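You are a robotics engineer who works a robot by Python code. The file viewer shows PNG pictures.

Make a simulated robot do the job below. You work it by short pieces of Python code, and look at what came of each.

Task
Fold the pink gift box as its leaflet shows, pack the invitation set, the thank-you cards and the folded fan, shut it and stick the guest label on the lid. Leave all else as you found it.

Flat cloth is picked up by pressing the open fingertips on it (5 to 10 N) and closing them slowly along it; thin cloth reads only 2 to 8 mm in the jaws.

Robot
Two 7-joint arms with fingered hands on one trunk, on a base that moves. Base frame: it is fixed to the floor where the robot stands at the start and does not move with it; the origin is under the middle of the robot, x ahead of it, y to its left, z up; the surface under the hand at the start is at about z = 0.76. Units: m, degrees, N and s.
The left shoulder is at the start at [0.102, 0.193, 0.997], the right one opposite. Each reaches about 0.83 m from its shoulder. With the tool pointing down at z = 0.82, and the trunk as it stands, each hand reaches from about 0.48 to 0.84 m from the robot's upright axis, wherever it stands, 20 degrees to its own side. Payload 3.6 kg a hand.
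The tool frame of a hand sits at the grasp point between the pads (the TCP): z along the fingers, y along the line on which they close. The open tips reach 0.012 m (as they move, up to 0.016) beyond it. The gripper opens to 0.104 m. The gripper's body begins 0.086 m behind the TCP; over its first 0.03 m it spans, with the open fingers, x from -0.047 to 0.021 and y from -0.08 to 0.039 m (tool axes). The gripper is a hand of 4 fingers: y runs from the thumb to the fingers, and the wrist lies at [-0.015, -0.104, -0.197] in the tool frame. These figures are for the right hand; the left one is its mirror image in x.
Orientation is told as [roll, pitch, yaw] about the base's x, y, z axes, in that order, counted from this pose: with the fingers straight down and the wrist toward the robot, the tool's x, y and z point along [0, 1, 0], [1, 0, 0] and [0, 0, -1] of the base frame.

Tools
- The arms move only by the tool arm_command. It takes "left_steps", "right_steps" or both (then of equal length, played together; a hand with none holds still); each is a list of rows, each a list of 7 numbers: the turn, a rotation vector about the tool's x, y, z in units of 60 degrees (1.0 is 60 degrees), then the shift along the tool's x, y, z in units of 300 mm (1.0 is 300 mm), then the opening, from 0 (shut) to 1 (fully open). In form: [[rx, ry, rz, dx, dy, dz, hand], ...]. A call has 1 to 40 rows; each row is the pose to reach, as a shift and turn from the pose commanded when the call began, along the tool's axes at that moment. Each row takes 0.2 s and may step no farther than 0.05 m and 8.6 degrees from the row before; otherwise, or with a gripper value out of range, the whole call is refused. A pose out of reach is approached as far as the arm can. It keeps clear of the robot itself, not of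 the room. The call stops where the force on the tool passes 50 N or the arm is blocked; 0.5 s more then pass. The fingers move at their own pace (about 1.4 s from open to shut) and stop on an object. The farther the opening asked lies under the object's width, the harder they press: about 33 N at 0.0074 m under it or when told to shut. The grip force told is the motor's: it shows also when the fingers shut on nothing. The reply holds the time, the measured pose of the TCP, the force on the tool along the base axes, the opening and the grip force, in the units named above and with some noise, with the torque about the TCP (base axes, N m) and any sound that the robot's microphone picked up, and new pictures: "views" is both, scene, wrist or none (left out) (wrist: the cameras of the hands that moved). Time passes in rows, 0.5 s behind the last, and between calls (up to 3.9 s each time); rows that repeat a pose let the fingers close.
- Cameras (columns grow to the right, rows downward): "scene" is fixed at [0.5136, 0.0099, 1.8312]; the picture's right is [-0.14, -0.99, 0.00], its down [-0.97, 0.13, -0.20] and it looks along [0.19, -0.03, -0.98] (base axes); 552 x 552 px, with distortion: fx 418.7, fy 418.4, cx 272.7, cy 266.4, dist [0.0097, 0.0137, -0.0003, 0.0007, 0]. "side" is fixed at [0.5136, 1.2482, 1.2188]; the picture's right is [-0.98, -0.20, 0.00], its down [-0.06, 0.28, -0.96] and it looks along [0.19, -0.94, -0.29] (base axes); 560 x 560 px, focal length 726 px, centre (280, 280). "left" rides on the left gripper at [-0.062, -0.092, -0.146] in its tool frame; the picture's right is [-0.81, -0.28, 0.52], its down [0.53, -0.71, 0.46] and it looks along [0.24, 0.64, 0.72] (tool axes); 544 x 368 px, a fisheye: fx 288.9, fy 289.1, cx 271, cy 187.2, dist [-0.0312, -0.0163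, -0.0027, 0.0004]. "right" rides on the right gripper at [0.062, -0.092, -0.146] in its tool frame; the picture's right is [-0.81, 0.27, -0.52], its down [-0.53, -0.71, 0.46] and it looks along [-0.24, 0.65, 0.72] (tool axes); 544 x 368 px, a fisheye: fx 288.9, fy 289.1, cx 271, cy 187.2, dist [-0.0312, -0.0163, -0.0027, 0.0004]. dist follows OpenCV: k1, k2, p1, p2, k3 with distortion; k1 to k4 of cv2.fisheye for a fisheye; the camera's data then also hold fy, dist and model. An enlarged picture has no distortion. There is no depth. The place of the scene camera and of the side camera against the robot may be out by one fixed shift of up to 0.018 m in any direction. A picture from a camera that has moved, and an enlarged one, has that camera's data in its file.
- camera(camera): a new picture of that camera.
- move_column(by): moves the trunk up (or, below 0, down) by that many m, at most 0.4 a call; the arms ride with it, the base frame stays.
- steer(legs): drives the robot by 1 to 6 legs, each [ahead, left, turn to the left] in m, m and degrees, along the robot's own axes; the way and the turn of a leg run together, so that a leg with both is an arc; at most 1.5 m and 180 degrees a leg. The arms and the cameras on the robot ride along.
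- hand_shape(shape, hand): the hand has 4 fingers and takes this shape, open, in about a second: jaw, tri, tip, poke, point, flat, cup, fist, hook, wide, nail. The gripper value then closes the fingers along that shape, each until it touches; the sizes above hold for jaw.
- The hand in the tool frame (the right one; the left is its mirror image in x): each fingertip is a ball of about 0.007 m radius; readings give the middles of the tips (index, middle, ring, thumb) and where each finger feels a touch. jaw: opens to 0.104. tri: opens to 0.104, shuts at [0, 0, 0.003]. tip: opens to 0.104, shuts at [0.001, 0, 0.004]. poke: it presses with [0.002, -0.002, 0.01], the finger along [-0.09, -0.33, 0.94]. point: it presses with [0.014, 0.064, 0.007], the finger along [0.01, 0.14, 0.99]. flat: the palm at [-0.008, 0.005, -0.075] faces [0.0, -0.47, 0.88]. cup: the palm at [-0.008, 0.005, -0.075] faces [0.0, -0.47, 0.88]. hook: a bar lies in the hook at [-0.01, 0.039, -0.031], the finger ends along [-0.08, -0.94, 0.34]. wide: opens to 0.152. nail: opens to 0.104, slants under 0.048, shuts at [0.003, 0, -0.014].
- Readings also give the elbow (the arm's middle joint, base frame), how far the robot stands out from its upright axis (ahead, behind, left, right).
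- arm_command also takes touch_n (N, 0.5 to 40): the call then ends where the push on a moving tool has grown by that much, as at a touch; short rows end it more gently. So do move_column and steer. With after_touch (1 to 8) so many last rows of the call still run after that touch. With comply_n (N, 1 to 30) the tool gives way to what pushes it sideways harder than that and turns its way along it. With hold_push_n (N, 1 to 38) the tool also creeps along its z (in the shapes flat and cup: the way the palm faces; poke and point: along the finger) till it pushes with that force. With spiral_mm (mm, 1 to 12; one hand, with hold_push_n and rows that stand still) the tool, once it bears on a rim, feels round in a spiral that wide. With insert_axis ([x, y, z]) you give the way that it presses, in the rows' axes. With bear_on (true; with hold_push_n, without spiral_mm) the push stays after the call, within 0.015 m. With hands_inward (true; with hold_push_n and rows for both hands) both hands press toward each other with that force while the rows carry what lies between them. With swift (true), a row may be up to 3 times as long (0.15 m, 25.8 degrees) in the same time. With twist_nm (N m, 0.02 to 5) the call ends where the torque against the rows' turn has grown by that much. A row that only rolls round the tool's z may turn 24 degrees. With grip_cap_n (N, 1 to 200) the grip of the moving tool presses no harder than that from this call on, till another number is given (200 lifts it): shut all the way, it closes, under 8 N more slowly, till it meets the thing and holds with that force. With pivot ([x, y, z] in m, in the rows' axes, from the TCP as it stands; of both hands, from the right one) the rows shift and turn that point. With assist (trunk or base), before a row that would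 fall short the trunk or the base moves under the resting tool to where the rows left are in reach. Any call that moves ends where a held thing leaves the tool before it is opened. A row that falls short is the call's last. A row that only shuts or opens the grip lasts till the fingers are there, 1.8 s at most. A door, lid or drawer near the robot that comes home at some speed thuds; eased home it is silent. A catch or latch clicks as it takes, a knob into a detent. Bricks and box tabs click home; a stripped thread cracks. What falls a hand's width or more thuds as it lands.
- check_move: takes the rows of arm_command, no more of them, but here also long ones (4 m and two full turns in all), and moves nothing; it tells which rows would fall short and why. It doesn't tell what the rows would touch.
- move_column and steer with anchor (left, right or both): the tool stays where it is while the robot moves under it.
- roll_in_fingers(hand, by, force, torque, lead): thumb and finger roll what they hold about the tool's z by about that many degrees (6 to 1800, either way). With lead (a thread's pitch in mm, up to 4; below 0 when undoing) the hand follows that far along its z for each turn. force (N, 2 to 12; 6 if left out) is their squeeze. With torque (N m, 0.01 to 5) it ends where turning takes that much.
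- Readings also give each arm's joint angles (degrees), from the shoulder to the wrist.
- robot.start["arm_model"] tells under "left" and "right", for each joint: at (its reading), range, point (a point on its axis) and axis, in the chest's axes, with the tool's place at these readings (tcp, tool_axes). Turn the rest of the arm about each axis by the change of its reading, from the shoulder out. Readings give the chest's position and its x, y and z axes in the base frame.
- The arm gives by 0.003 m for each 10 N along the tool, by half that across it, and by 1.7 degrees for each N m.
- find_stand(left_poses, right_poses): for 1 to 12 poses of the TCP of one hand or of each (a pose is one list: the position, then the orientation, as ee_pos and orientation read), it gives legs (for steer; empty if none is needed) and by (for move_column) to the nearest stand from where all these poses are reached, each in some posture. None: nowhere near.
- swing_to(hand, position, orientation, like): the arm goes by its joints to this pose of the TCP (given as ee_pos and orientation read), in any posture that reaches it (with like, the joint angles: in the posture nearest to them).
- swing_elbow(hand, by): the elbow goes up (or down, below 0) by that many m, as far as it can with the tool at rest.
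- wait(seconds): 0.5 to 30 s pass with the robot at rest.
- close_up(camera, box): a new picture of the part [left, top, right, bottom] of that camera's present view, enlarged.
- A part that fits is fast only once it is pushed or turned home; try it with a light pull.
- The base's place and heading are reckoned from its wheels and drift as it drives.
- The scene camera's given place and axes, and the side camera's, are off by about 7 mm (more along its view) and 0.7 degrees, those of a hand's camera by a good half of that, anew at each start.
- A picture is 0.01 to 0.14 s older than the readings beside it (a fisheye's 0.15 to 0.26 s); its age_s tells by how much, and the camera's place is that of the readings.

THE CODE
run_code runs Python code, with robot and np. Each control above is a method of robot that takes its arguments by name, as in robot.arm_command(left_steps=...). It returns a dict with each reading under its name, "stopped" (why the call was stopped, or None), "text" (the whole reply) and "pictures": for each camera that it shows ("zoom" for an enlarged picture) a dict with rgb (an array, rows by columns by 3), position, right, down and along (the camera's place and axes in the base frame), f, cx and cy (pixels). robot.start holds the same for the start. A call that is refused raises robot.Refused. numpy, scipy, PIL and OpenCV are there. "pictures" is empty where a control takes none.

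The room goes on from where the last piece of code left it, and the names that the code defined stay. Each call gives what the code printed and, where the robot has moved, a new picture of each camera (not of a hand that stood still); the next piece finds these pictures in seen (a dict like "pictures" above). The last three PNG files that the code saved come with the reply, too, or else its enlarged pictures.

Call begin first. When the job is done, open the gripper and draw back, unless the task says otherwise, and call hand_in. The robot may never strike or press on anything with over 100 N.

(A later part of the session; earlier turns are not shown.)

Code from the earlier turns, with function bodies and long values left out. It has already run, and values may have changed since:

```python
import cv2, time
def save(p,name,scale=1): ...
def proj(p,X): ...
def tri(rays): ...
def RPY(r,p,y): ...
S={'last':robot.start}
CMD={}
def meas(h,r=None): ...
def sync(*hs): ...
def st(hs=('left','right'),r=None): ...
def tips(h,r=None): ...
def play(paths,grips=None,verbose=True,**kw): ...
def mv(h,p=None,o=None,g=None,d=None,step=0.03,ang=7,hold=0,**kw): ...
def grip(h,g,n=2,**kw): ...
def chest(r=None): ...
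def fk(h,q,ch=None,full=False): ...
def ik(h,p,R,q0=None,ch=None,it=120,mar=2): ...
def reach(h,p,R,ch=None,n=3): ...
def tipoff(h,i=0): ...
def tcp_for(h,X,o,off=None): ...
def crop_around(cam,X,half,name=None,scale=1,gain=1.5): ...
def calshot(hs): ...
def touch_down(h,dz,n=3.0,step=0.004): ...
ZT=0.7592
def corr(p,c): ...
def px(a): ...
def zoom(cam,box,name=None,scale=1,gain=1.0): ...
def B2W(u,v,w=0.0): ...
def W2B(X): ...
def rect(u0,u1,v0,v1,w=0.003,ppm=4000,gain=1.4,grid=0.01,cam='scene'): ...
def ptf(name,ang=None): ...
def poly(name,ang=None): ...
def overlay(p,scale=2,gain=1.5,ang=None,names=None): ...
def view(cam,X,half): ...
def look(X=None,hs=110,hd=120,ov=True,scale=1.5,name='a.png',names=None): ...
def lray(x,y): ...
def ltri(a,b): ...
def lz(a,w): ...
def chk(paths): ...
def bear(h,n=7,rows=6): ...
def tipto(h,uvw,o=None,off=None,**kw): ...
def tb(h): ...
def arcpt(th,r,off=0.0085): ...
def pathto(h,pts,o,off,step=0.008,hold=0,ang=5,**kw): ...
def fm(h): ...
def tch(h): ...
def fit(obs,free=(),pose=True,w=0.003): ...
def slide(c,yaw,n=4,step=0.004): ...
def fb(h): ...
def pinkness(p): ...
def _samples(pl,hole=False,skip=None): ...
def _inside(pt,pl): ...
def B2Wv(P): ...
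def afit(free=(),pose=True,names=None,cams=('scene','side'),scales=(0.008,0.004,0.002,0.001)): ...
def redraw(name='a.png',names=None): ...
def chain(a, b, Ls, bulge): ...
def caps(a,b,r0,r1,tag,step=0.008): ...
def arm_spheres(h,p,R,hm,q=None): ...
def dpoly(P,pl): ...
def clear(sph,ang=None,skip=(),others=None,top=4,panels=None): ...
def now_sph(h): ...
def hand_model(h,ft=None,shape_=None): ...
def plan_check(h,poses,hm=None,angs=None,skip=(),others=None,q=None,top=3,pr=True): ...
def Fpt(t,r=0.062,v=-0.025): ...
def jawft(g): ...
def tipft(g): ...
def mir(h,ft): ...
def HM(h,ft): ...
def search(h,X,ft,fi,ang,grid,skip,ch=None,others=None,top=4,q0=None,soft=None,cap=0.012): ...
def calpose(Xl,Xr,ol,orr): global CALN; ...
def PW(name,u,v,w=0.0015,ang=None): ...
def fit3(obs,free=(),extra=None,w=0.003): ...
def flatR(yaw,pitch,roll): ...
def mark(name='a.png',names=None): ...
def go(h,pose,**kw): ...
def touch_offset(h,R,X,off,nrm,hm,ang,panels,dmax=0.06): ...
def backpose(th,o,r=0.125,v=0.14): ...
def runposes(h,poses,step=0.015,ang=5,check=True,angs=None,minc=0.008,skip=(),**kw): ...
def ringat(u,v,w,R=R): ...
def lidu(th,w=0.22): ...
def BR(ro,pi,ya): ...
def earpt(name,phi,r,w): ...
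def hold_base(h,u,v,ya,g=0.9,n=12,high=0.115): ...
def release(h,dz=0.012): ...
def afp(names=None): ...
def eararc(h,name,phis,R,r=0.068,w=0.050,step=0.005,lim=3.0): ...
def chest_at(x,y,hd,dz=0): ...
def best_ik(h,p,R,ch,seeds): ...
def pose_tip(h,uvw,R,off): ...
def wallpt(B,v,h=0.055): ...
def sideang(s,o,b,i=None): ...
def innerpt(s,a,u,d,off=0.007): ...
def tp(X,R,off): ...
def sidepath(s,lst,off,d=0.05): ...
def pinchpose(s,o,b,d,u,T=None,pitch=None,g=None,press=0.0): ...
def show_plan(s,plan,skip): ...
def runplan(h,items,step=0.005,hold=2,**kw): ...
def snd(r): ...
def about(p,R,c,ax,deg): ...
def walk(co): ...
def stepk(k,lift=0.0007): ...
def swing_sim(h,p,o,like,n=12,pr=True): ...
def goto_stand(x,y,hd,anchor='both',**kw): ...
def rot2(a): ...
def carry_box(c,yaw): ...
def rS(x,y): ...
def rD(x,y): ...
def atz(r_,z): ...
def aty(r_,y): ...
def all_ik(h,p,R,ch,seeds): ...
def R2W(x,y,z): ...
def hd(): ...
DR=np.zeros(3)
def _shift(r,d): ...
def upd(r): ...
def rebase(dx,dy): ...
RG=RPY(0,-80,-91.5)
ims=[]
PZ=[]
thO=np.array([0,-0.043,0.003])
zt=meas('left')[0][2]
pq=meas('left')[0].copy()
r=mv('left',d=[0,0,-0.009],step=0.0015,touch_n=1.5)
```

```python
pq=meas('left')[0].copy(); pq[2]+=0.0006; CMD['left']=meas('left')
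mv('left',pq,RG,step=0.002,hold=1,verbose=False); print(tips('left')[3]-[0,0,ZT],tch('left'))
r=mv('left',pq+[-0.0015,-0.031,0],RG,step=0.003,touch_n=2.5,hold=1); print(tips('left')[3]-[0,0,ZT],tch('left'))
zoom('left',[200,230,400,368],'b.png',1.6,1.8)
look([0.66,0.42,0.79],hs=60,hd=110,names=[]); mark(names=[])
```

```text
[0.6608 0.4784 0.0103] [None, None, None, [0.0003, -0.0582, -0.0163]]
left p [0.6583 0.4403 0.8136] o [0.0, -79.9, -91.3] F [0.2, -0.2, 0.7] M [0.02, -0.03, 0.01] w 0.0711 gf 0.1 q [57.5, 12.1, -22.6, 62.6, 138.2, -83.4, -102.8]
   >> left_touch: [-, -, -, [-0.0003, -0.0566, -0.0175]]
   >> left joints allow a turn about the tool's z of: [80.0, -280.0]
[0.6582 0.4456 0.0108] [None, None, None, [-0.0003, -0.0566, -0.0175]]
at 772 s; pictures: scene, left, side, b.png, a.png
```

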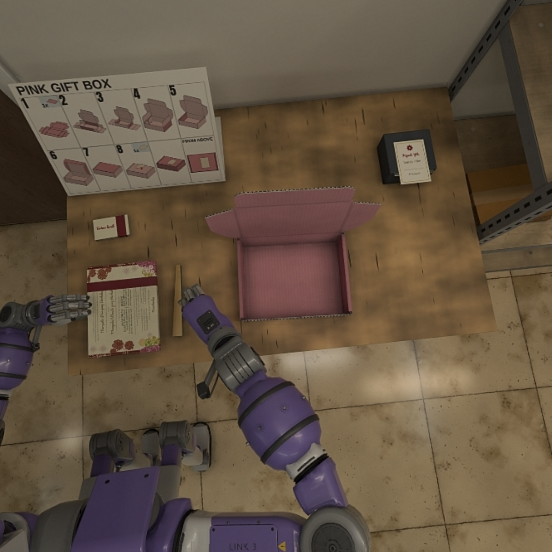

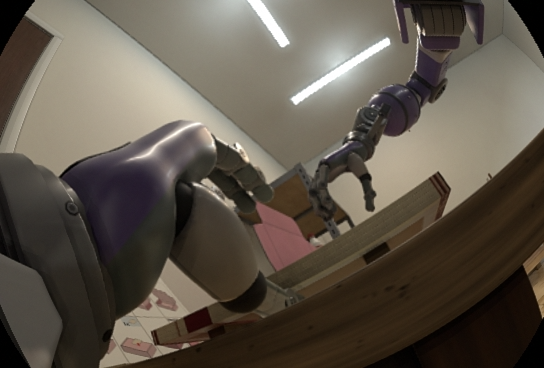

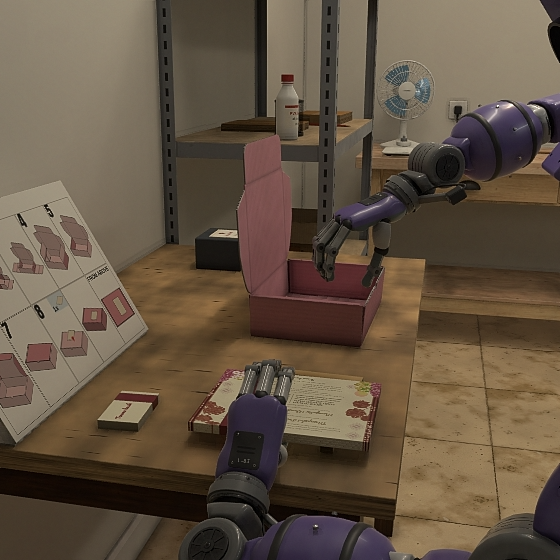

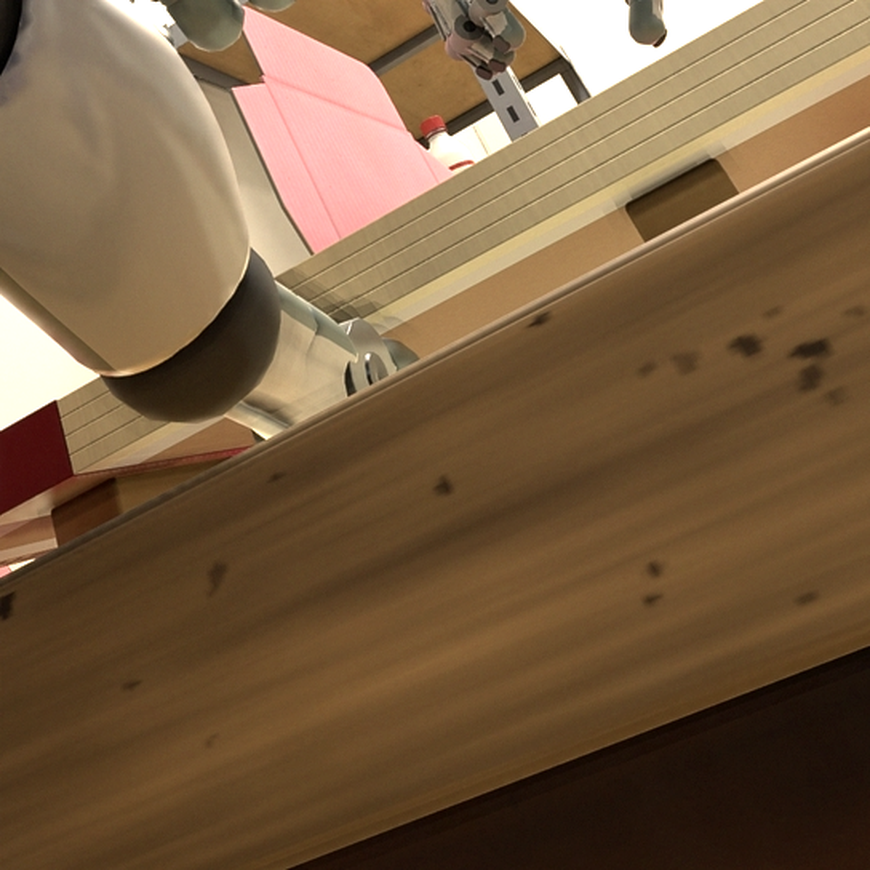

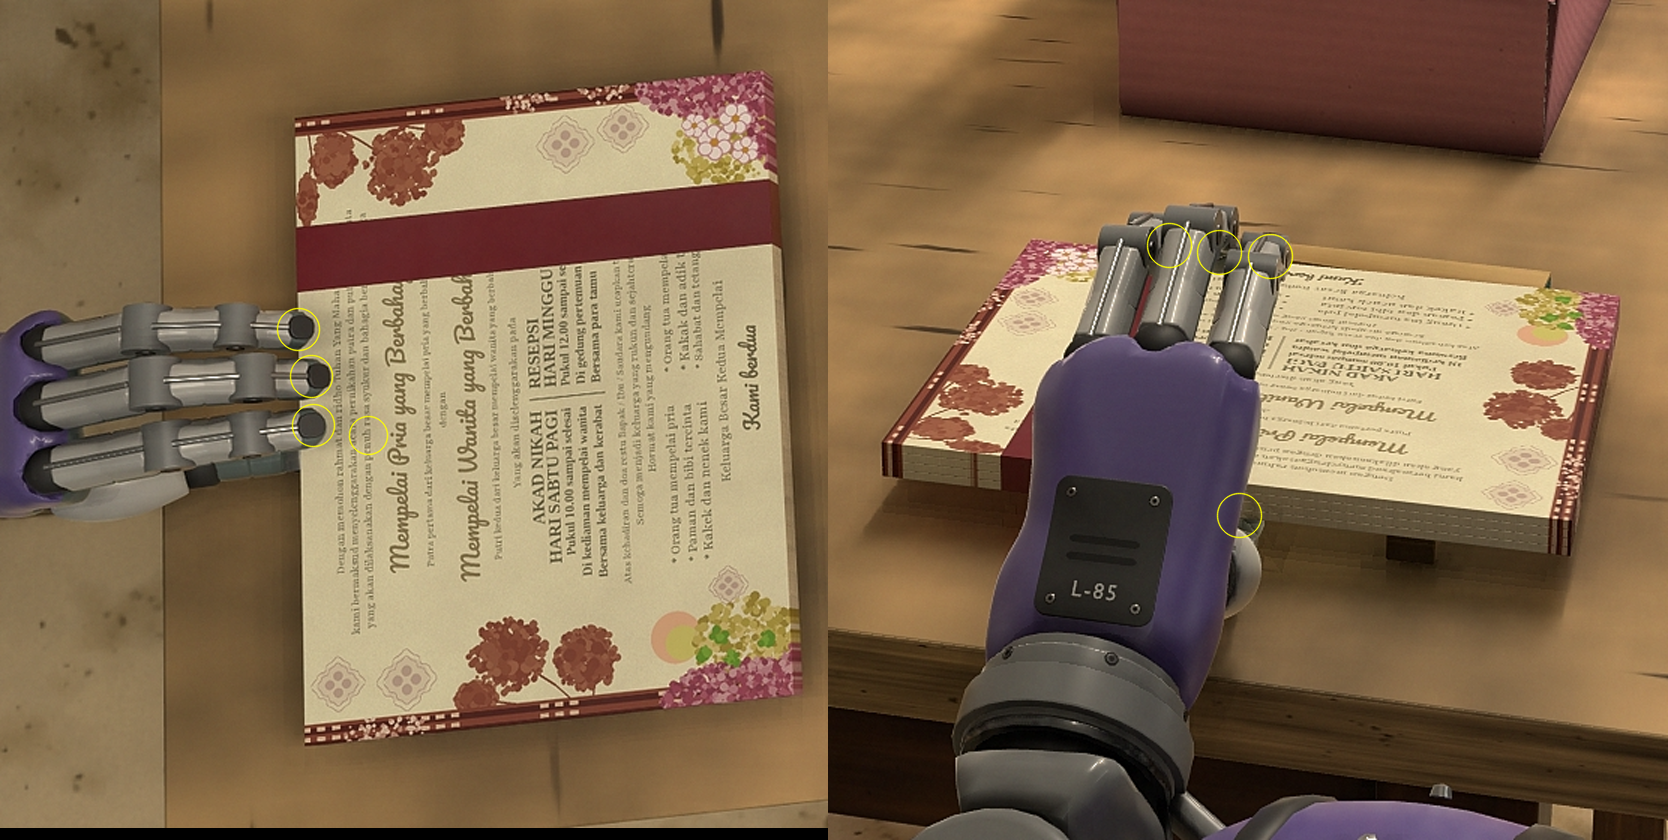

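```python
c=CMD['left']
gs=[0.62,0.54,0.46,0.38,0.30,0.22,0.15,0.0,0.0,0.0,0.0]
r=play({'left':[c]*len(gs)},{'left':gs}); print(tips('left')-[0,0,ZT])
r=upd(robot.wait(seconds=1.0)); print(r['left_mean force'],r['left_moment'])
look([0.66,0.40,0.80],hs=60,hd=110,names=[]); mark(names=[])
```

```text
left p [0.6584 0.4405 0.8135] o [-0.1, -80.0, -91.2] F [-0.6, -0.1, -0.3] M [0.02, 0.04, 0.02] w 0.0 gf 33.1 q [57.5, 12.1, -22.6, 62.5, 138.2, -83.4, -102.8]
   >> left joints allow a turn about the tool's z of: [80.0, -280.0]
[[0.6517 0.4377 0.0552]
 [0.6672 0.4368 0.0582]
 [0.6858 0.4398 0.0578]
 [0.6592 0.4392 0.0596]]
[0.04, -0.19, -0.09] [0.0, -0.02, 0.0]
at 780 s; pictures: scene, left, side, a.png
```

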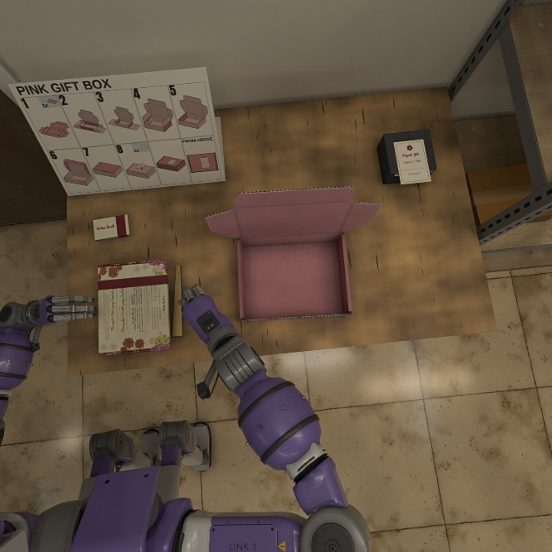

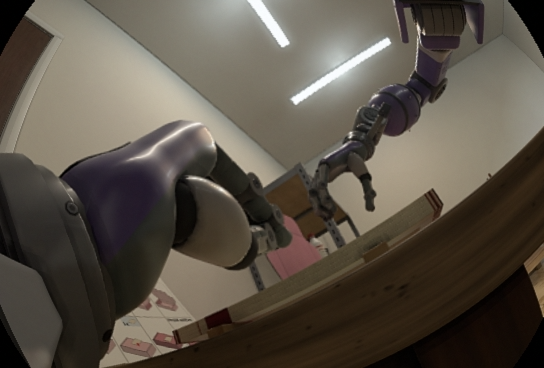

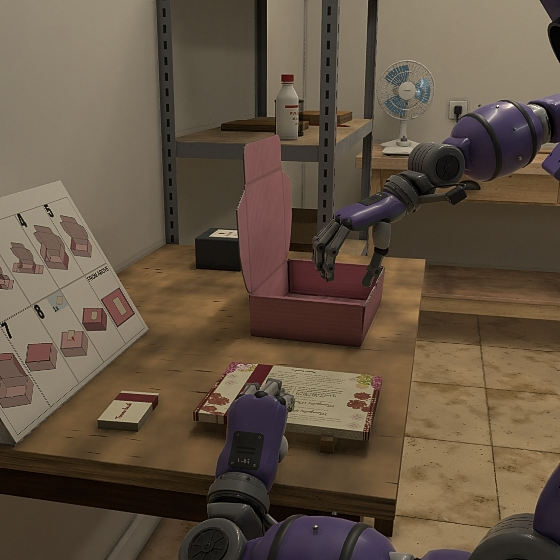

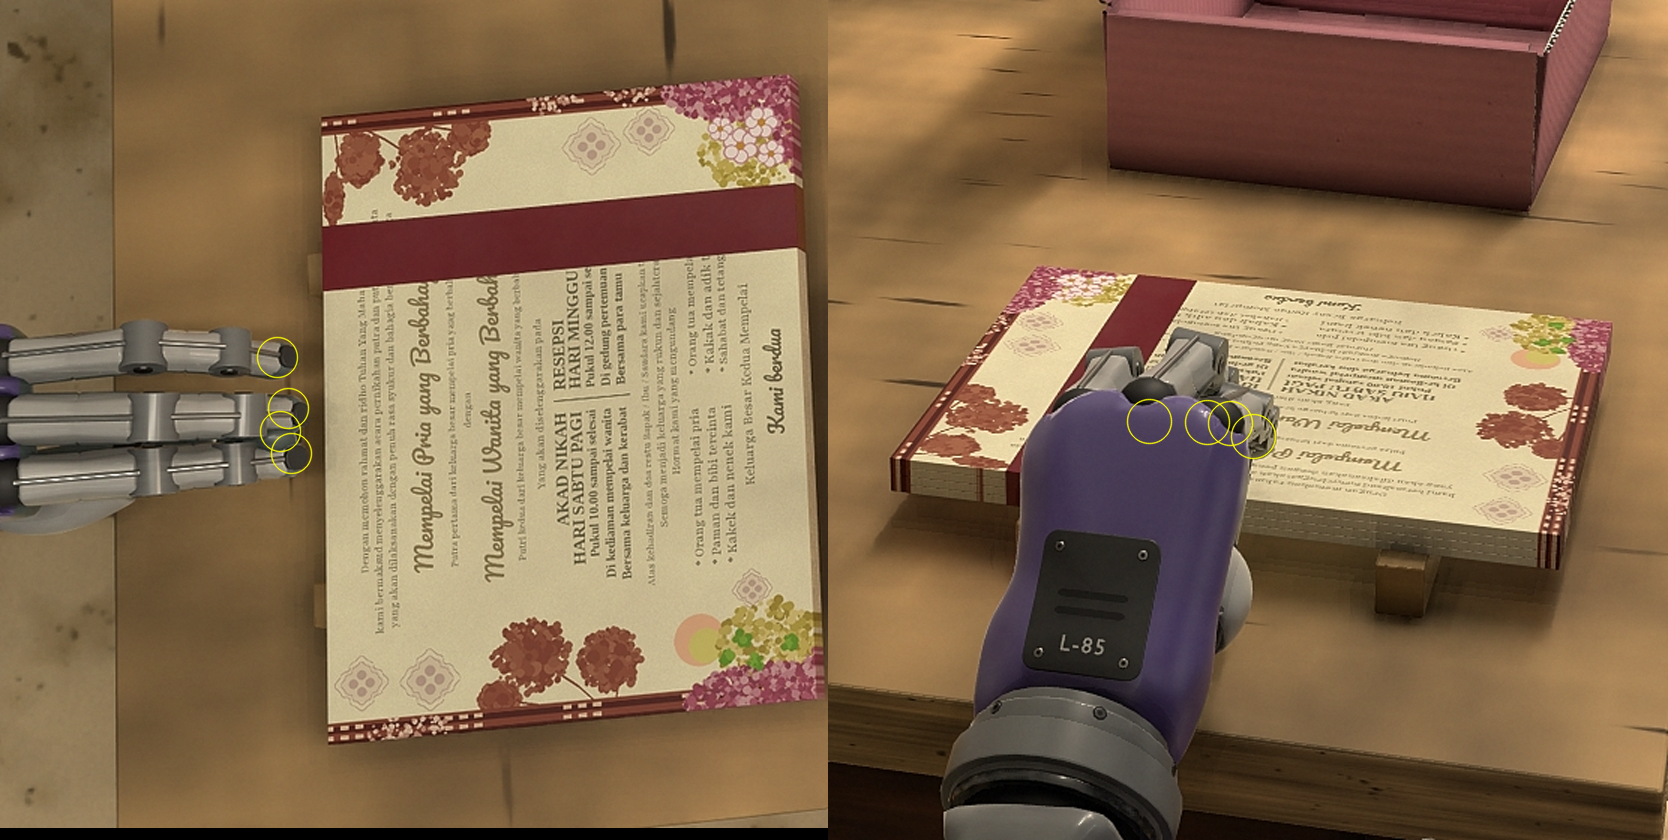

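```python
e1=atz(lray(321,116),0.791); e2=atz(lray(328,744),0.791); print(e1,e2,(e1+e2)/2)
mv('left',d=[0,0.018,0.004],step=0.005,verbose=False)
grip('left',0.7,n=4,verbose=False)
RG=RPY(0,-77,-91.5); ye=((e1+e2)/2)[1]
mv('left',*tp([0.659,ye+0.016,ZT+0.016],RG,thO),step=0.004,verbose=False,hold=1)
r=mv('left',d=[0,0,-0.009],step=0.0015,touch_n=1.5,verbose=False); print(tips('left')[3]-[0,0,ZT],tch('left'))
pq=meas('left')[0].copy(); pq[2]+=0.0006; CMD['left']=meas('left')
mv('left',pq,RG,step=0.002,hold=1,verbose=False)
dy=tips('left')[3][1]-(ye-0.016)
r=mv('left',pq+[0,-dy,0],RG,step=0.003,touch_n=2.5,hold=1); print(tips('left')[3]-[0,0,ZT],tch('left'))
zoom('left',[200,200,400,368],'b.png',1.6,1.8)
look([0.66,0.40,0.79],hs=60,hd=110,names=[]); mark(names=[])
```

```text
[0.7769 0.431  0.791 ] [0.5512 0.439  0.791 ] [0.6641 0.435  0.791 ]
[0.6588 0.4513 0.01  ] [None, None, None, [-0.0004, -0.0565, -0.0165]]
  [left off by 0.0186 m 0.2 deg]
left p [0.6591 0.4305 0.8118] o [-0.1, -77.0, -91.6] F [1.0, -0.8, 2.3] M [0.0, 0.02, 0.01] w 0.0724 gf 0.1 q [57.9, 11.8, -22.9, 64.1, 135.0, -81.7, -101.0]
   >> left_touch: [-, -, -, [-0.0002, -0.0565, -0.0174]]
   >> left joints allow a turn about the tool's z of: [90.0, -280.0]
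   >> stopped in row 7 (left hand): the force on the tool changed by as much as was asked; the commanded pose now lies on the row's line, as far along as the tool got
STOPPED stopped in row 7 (left hand): the force on the tool changed by as much as was asked; the commanded pose now lies on the row's line, as far along as the tool got
[0.6591 0.4376 0.0093] [None, None, None, [-0.0002, -0.0565, -0.0174]]
at 789 s; pictures: scene, left, side, b.png, a.png
```

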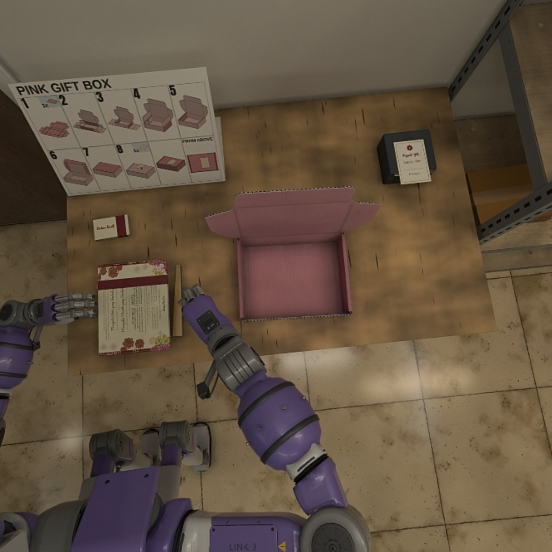

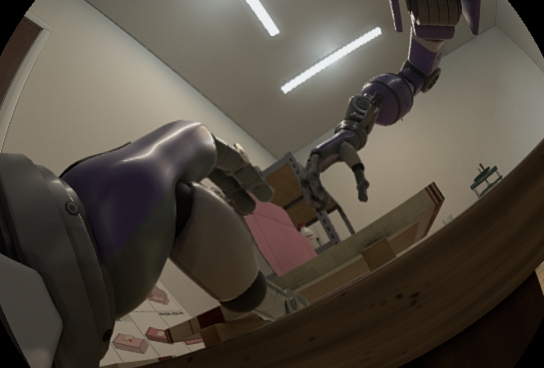

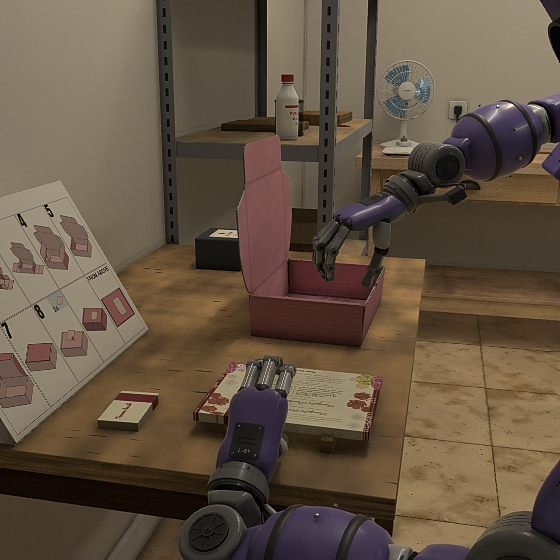

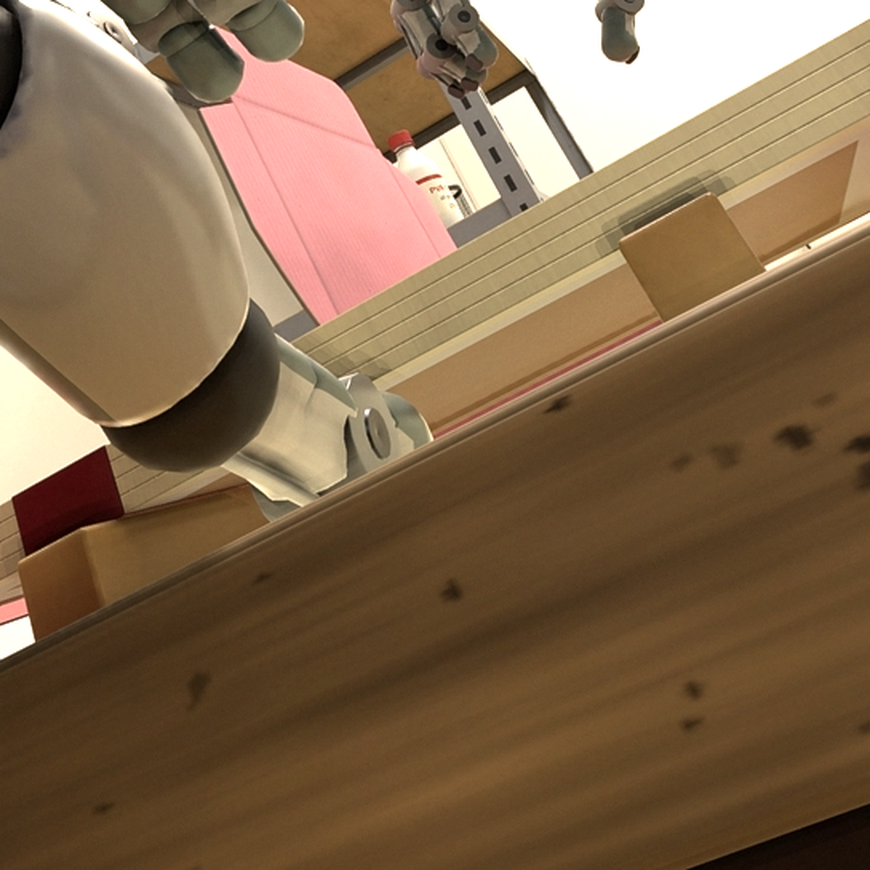

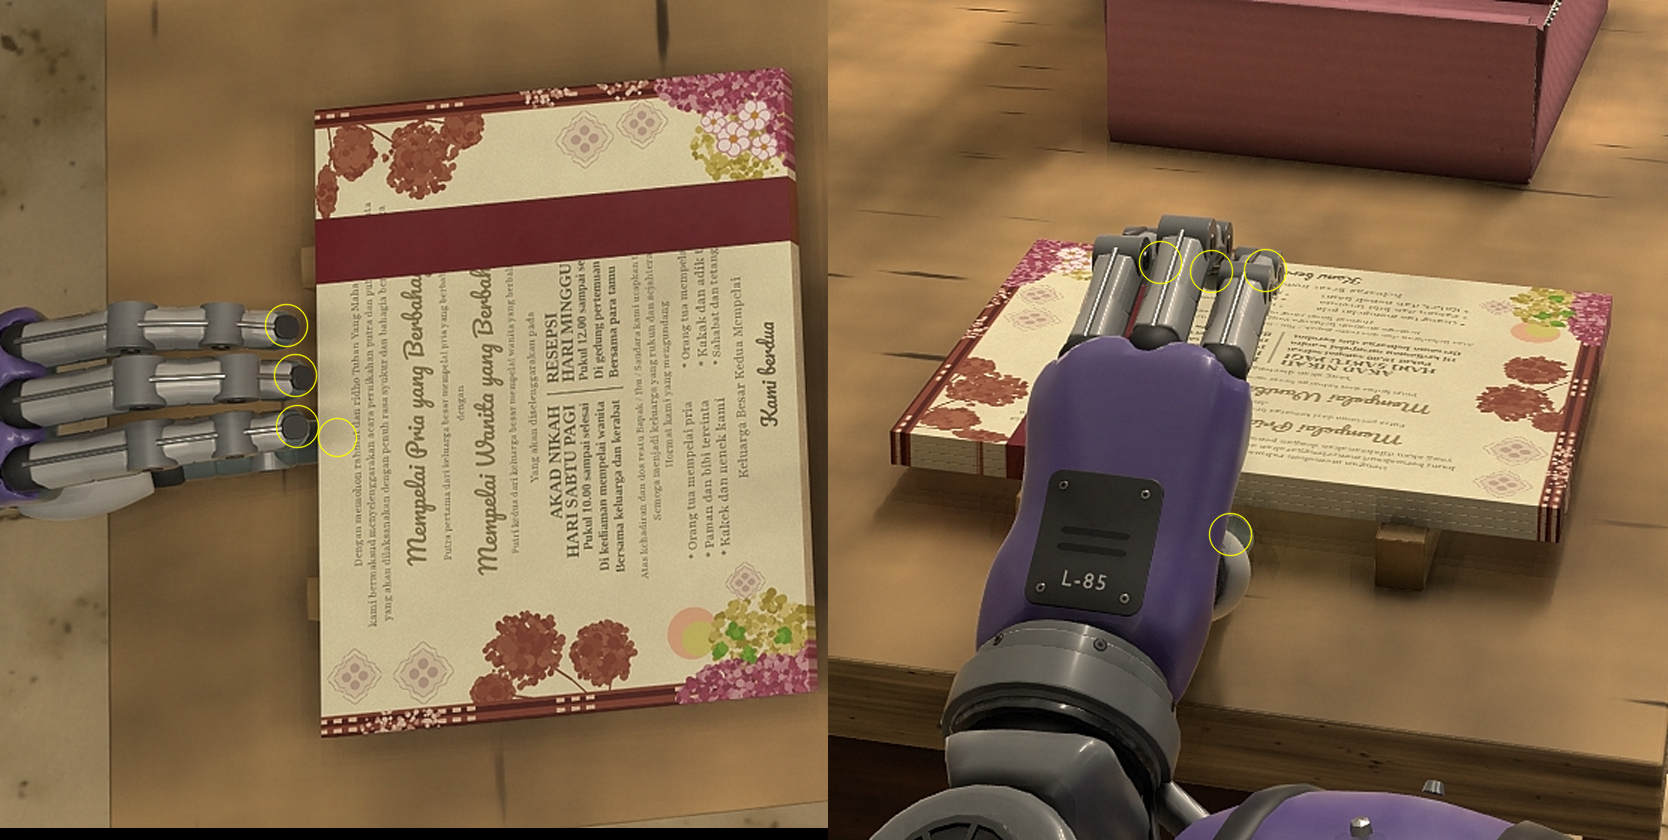

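```python
pq=CMD['left'][0].copy(); pq[2]+=0.0014
mv('left',pq,RG,step=0.002,hold=1,verbose=False); print(tips('left')[3]-[0,0,ZT],tch('left'))
dy=tips('left')[3][1]-(ye-0.018)
r=mv('left',pq+[0,-dy,0],RG,step=0.003,touch_n=3,hold=1); print(tips('left')[3]-[0,0,ZT],tch('left'))
ims=[]
def wz(h,box,gain=1.6):
    pz=robot.close_up(camera=h,box=box)['pictures']['zoom']; return np.clip(pz['rgb']*gain,0,255).astype(np.uint8)
if not r['stopped']:
    for g in (0.55,0.40,0.28):
        r=grip('left',g,n=3,verbose=False,grip_cap_n=10); print(g,r['left_grip_width'],r['left_gripper_force'],fb('left'),tch('left'),np.array(r['left_fingertips'])[[0,3]].tolist())
        ims.append(wz('left',[190,170,370,350]))
    save(np.hstack(ims),'b.png')
look([0.66,0.40,0.79],hs=60,hd=110,names=[]); mark(names=[])
```

```text
[0.6571 0.4389 0.0083] [None, None, None, [-0.0026, -0.0525, 0.0035]]
left p [0.6582 0.4107 0.8122] o [-0.3, -76.8, -91.5] F [0.4, 0.5, 0.8] M [0.0, -0.02, 0.02] w 0.0723 gf 0.0 q [58.0, 9.6, -23.6, 64.2, 133.6, -79.8, -101.2]
   >> left_touch: [-, -, -, [0.0, -0.0578, -0.0172]]
   >> left joints allow a turn about the tool's z of: [90.0, -270.0]
[0.6579 0.4181 0.0083] [None, None, None, [0.0, -0.0578, -0.0172]]
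0.55 0.0598 0.0 [-0.2 -0.1 -0.5] [None, None, None, [0.0004, -0.0352, -0.004]] [[-0.0061, 0.0349, 0.004], [0.0, -0.0417, 0.0031]]
0.4 0.0443 0.1 [ 0.   0.  -1.1] [None, None, None, [-0.0001, -0.0269, 0.0019]] [[-0.006, 0.0268, 0.0042], [0.0002, -0.0331, 0.0035]]
0.28 0.0311 0.0 [ 0. -0. -1.] [None, None, None, [-0.0001, -0.019, 0.0025]] [[-0.0068, 0.0215, 0.0036], [0.0002, -0.026, 0.0027]]
at 797 s; pictures: scene, left, side, b.png, a.png
```

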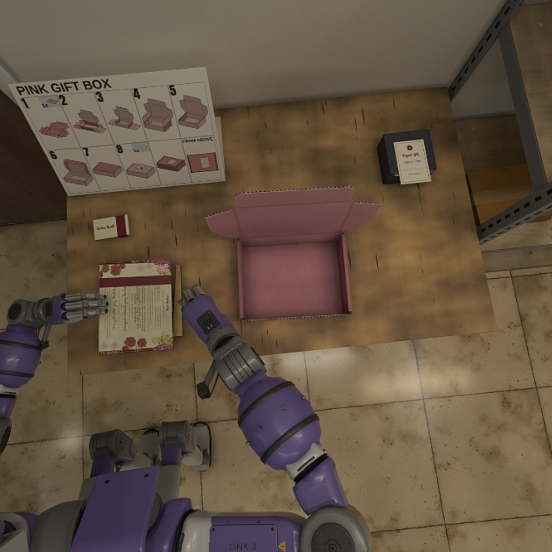

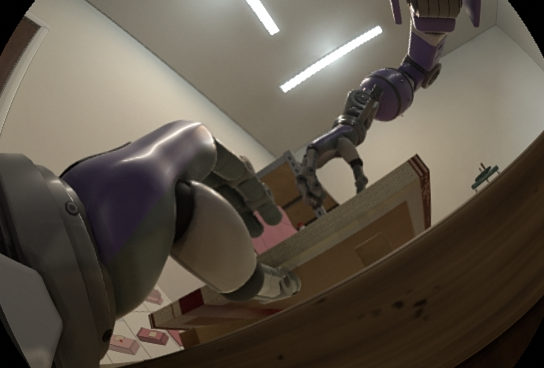

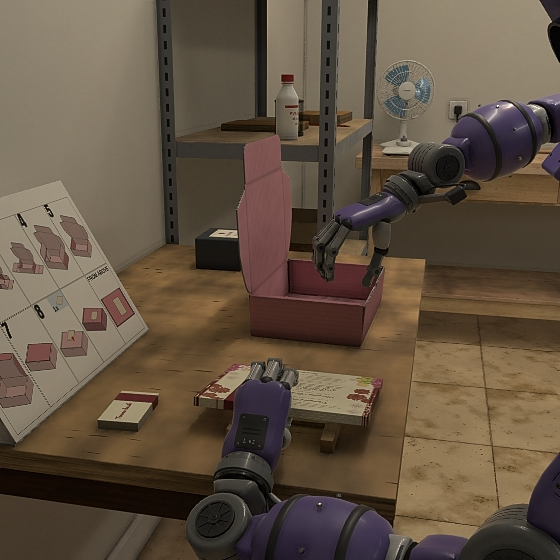

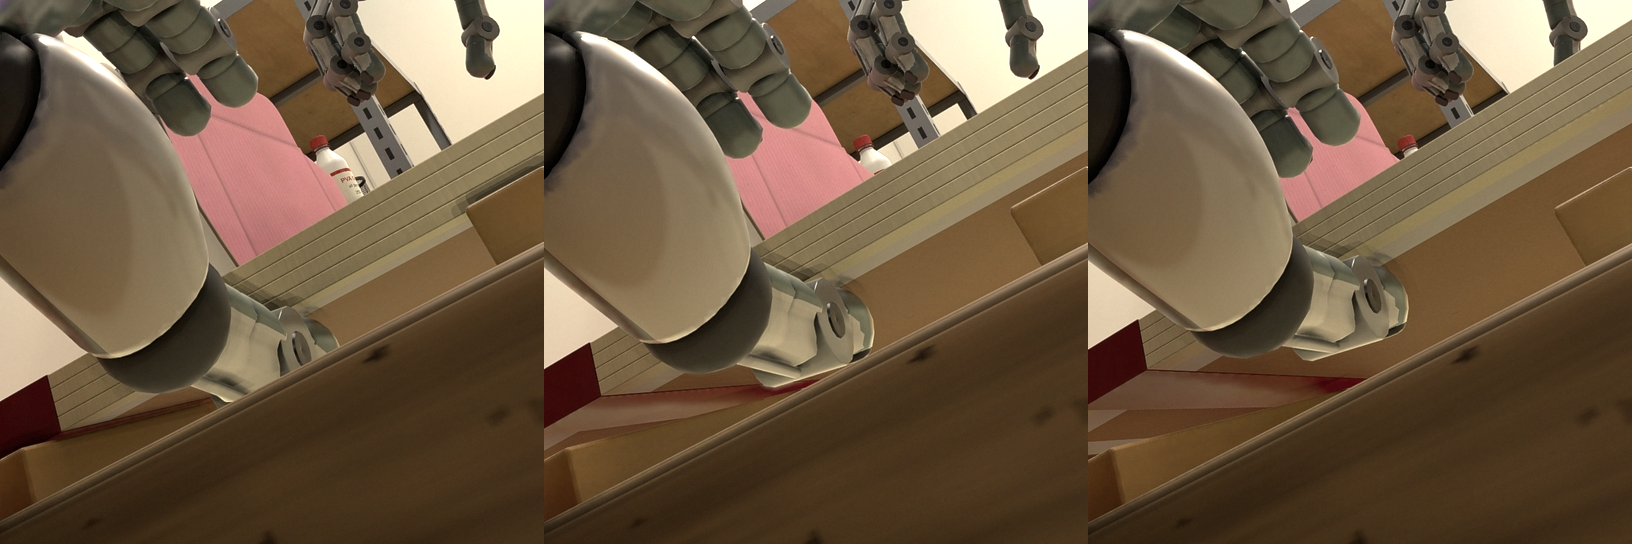

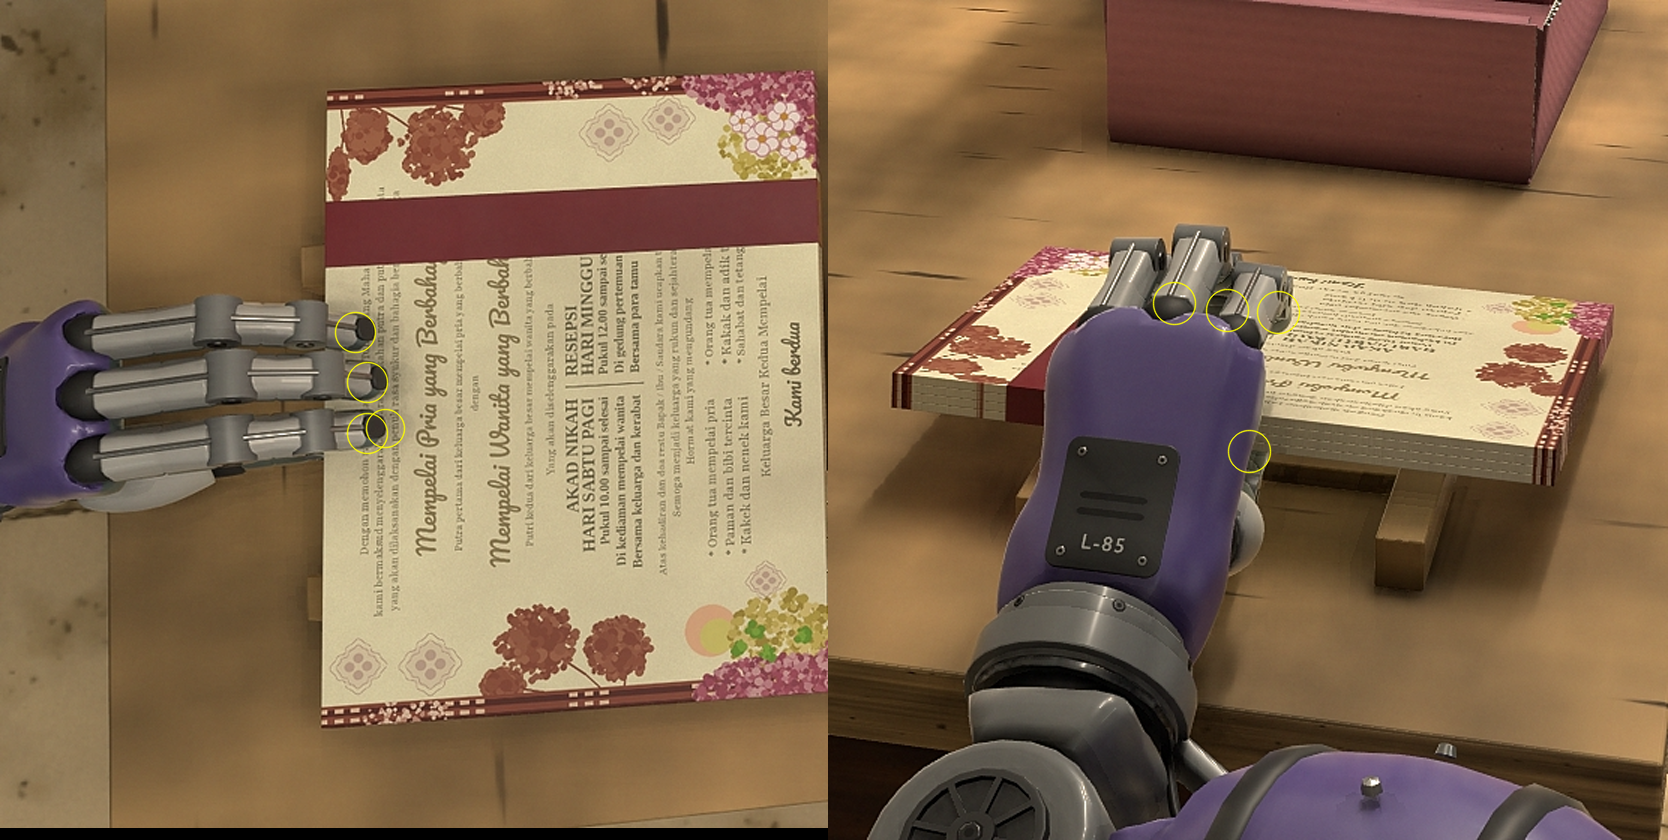

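```python
def tri2(a,b): return tri([lray(*a),lray(*b)])[0]
print(tri2((327,91),(892,372)),tri2((321,727),(1556,447)),tips('left')[3])
ims=[]
for g in (0.2,0.14,0.08):
    r=grip('left',g,n=3,verbose=False,grip_cap_n=10); print(g,r['left_grip_width'],r['left_gripper_force'],fb('left'),tch('left'),np.array(r['left_fingertips']).tolist())
    ims.append(wz('left',[190,150,370,330]))
    if r['left_gripper_force']>3: break
save(np.hstack(ims),'b.png')
look([0.66,0.38,0.79],hs=60,hd=110,names=[]); mark(names=[])
```

```text
[0.7791 0.4198 0.8065] [0.5542 0.4319 0.8081] [0.6575 0.4128 0.7865]
0.2 0.0228 0.1 [-0.1 -0.1 -0.4] [None, None, None, [0.0001, -0.0134, 0.003]] [[-0.0069, 0.0179, 0.0037], [0.0109, 0.0172, 0.0042], [0.0264, 0.018, -0.0003], [0.0001, -0.0205, 0.0033]]
0.14 0.0135 4.3 [-0.1  0.  -0.2] [[-0.0061, 0.0066, 0.0031], [0.011, 0.0057, 0.0029], [0.027, 0.0065, 0.0], [0.0, -0.0056, 0.0025]] [[-0.0058, 0.0118, 0.0032], [0.0109, 0.0118, 0.0036], [0.027, 0.0127, -0.0002], [0.0004, -0.0122, 0.0016]]
at 801 s; pictures: scene, left, side, b.png, a.png
```

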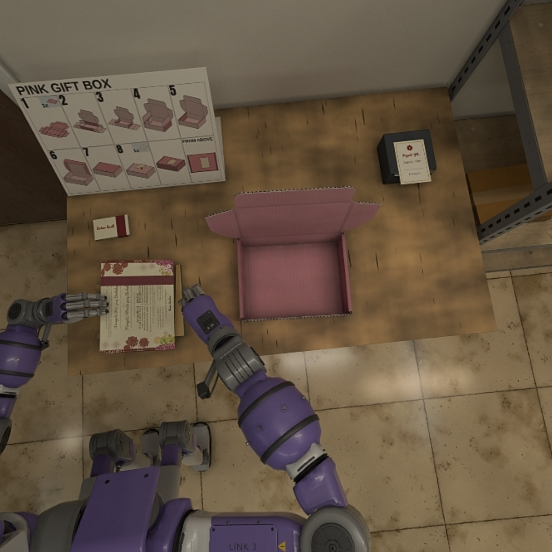

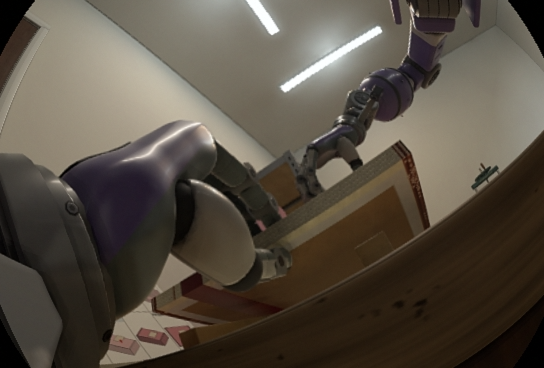

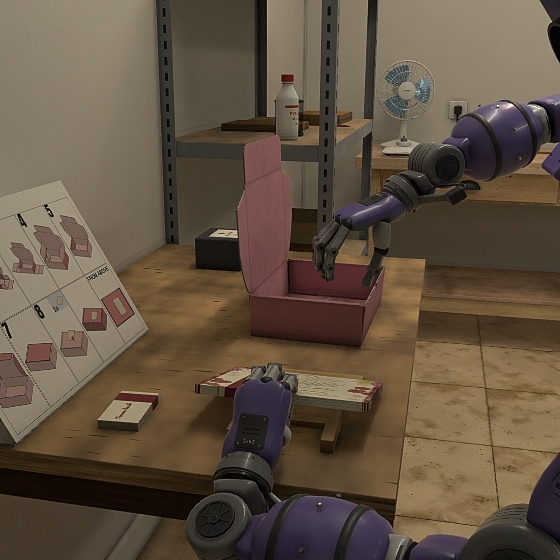

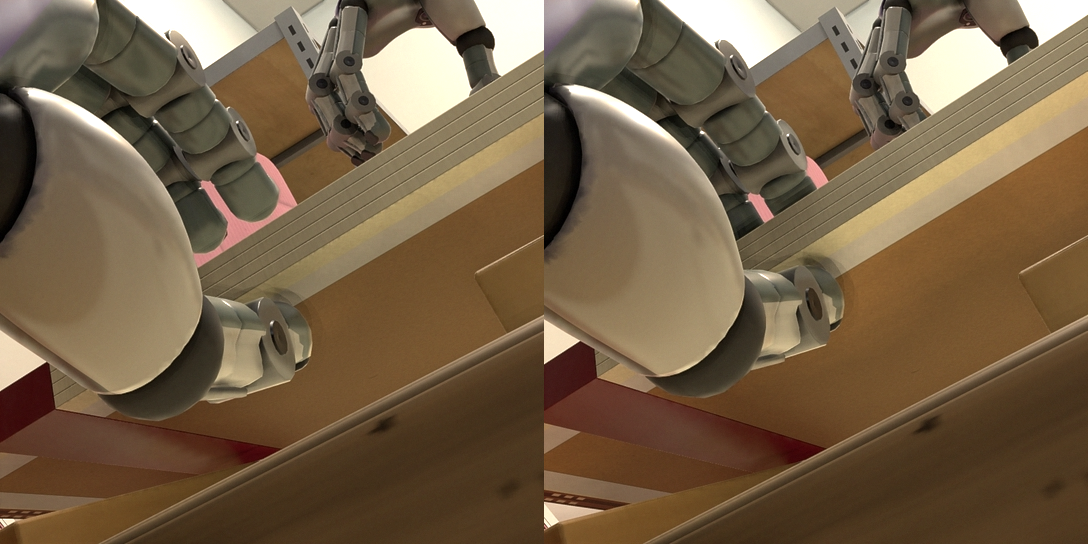

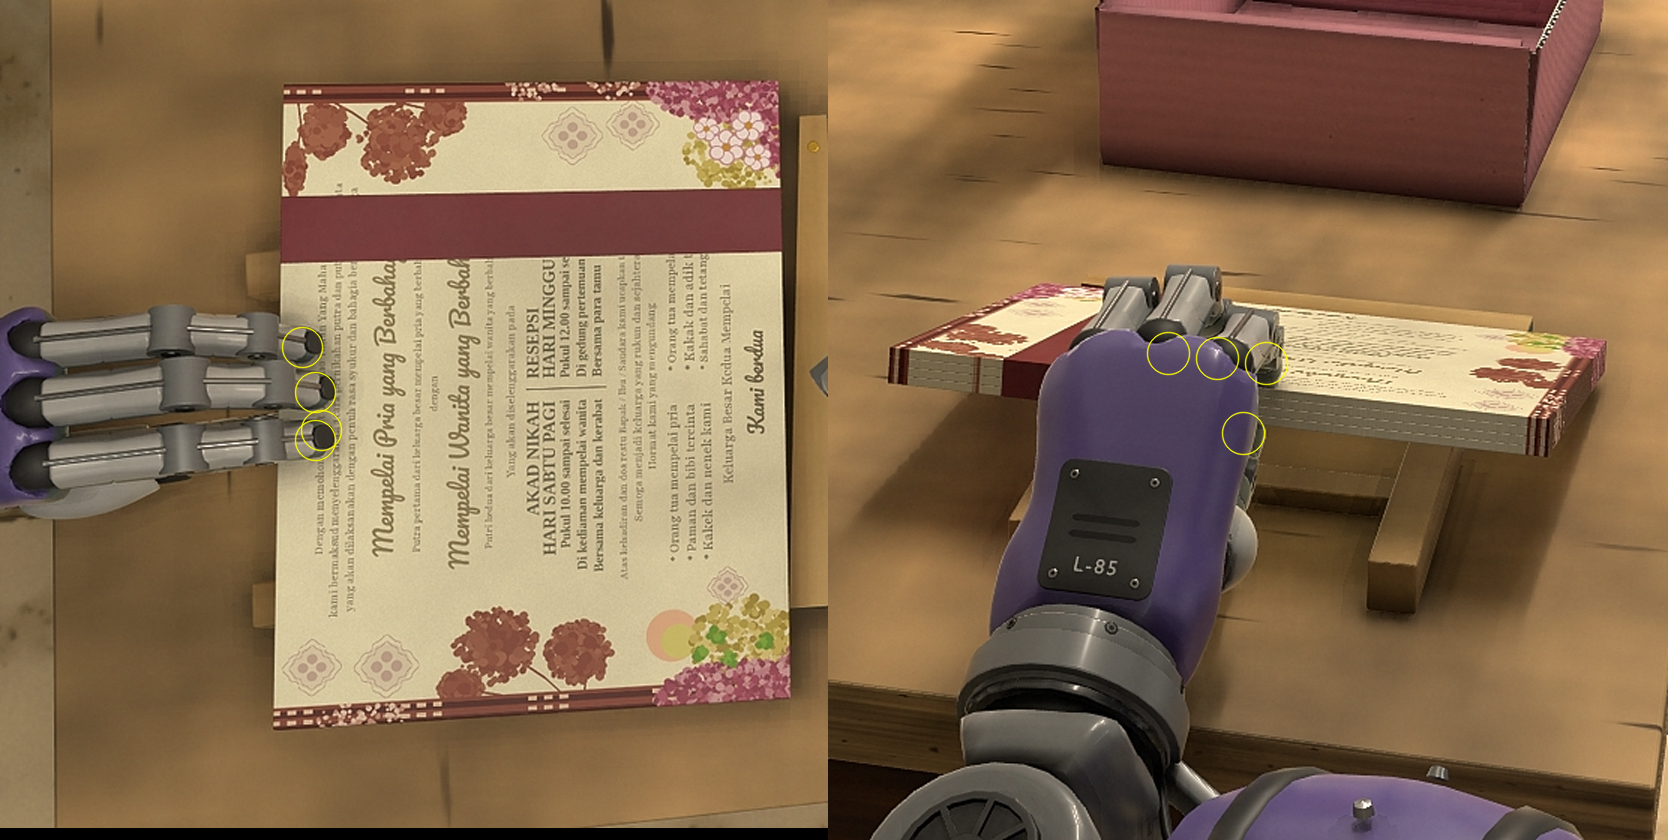

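```python
r=grip('left',0.0,n=4,verbose=False,grip_cap_n=10); print(r['left_grip_width'],r['left_gripper_force'],np.array(r['left_fingertips']).tolist())
pa,Ra=CMD['left']
def far(p,R): return p+R@[0,-0.0064,0.162]
print(far(pa,Ra))
Fe=far(pa,Ra)
def pose_far(Fe,pitch,yaw=-91.5): R=RPY(0,pitch,yaw); return (Fe-R@[0,-0.0064,0.162],R)
seq=[pose_far(Fe+[0,0.008,0.008],-70),pose_far(Fe+[0,0.02,0.018],-55)]
r=runposes('left',seq,check=False,step=0.006,ang=3,hold=2); st('left')
r=upd(robot.wait(seconds=1.0)); print(r['left_mean force'],r['left_moment'],r['left_grip_width'])
zoom('left',[130,90,460,368],'b.png',1.6,1.5)
look([0.66,0.36,0.82],hs=70,hd=130,names=[]); mark(names=[])
```

```text
0.0114 10.1 [[-0.0055, 0.0111, 0.0035], [0.0114, 0.0124, 0.0036], [0.0274, 0.012, 0.0002], [0.0004, -0.0122, 0.0016]]
[0.6527 0.2533 0.7698]
left p [0.6577 0.4017 0.8844] o [0.1, -55.1, -91.7] F [-0.6, -0.3, -1.5] M [0.08, -0.02, -0.01] w 0.0114 gf 9.8 q [65.8, 22.0, -32.4, 91.8, 117.9, -61.0, -70.9]
   >> left_touch: [[-0.0069, 0.0063, 0.0035], [0.0106, 0.0059, 0.0027], [0.0278, 0.0069, -0.0004], [-0.0012, -0.0058, 0.0024]]
   >> left joints allow a turn about the tool's z of: [130.0, -40.0]
[-0.06, -0.38, -2.01] [0.02, -0.03, -0.01] 0.0114
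at 806 s; pictures: scene, left, side, b.png, a.png
```

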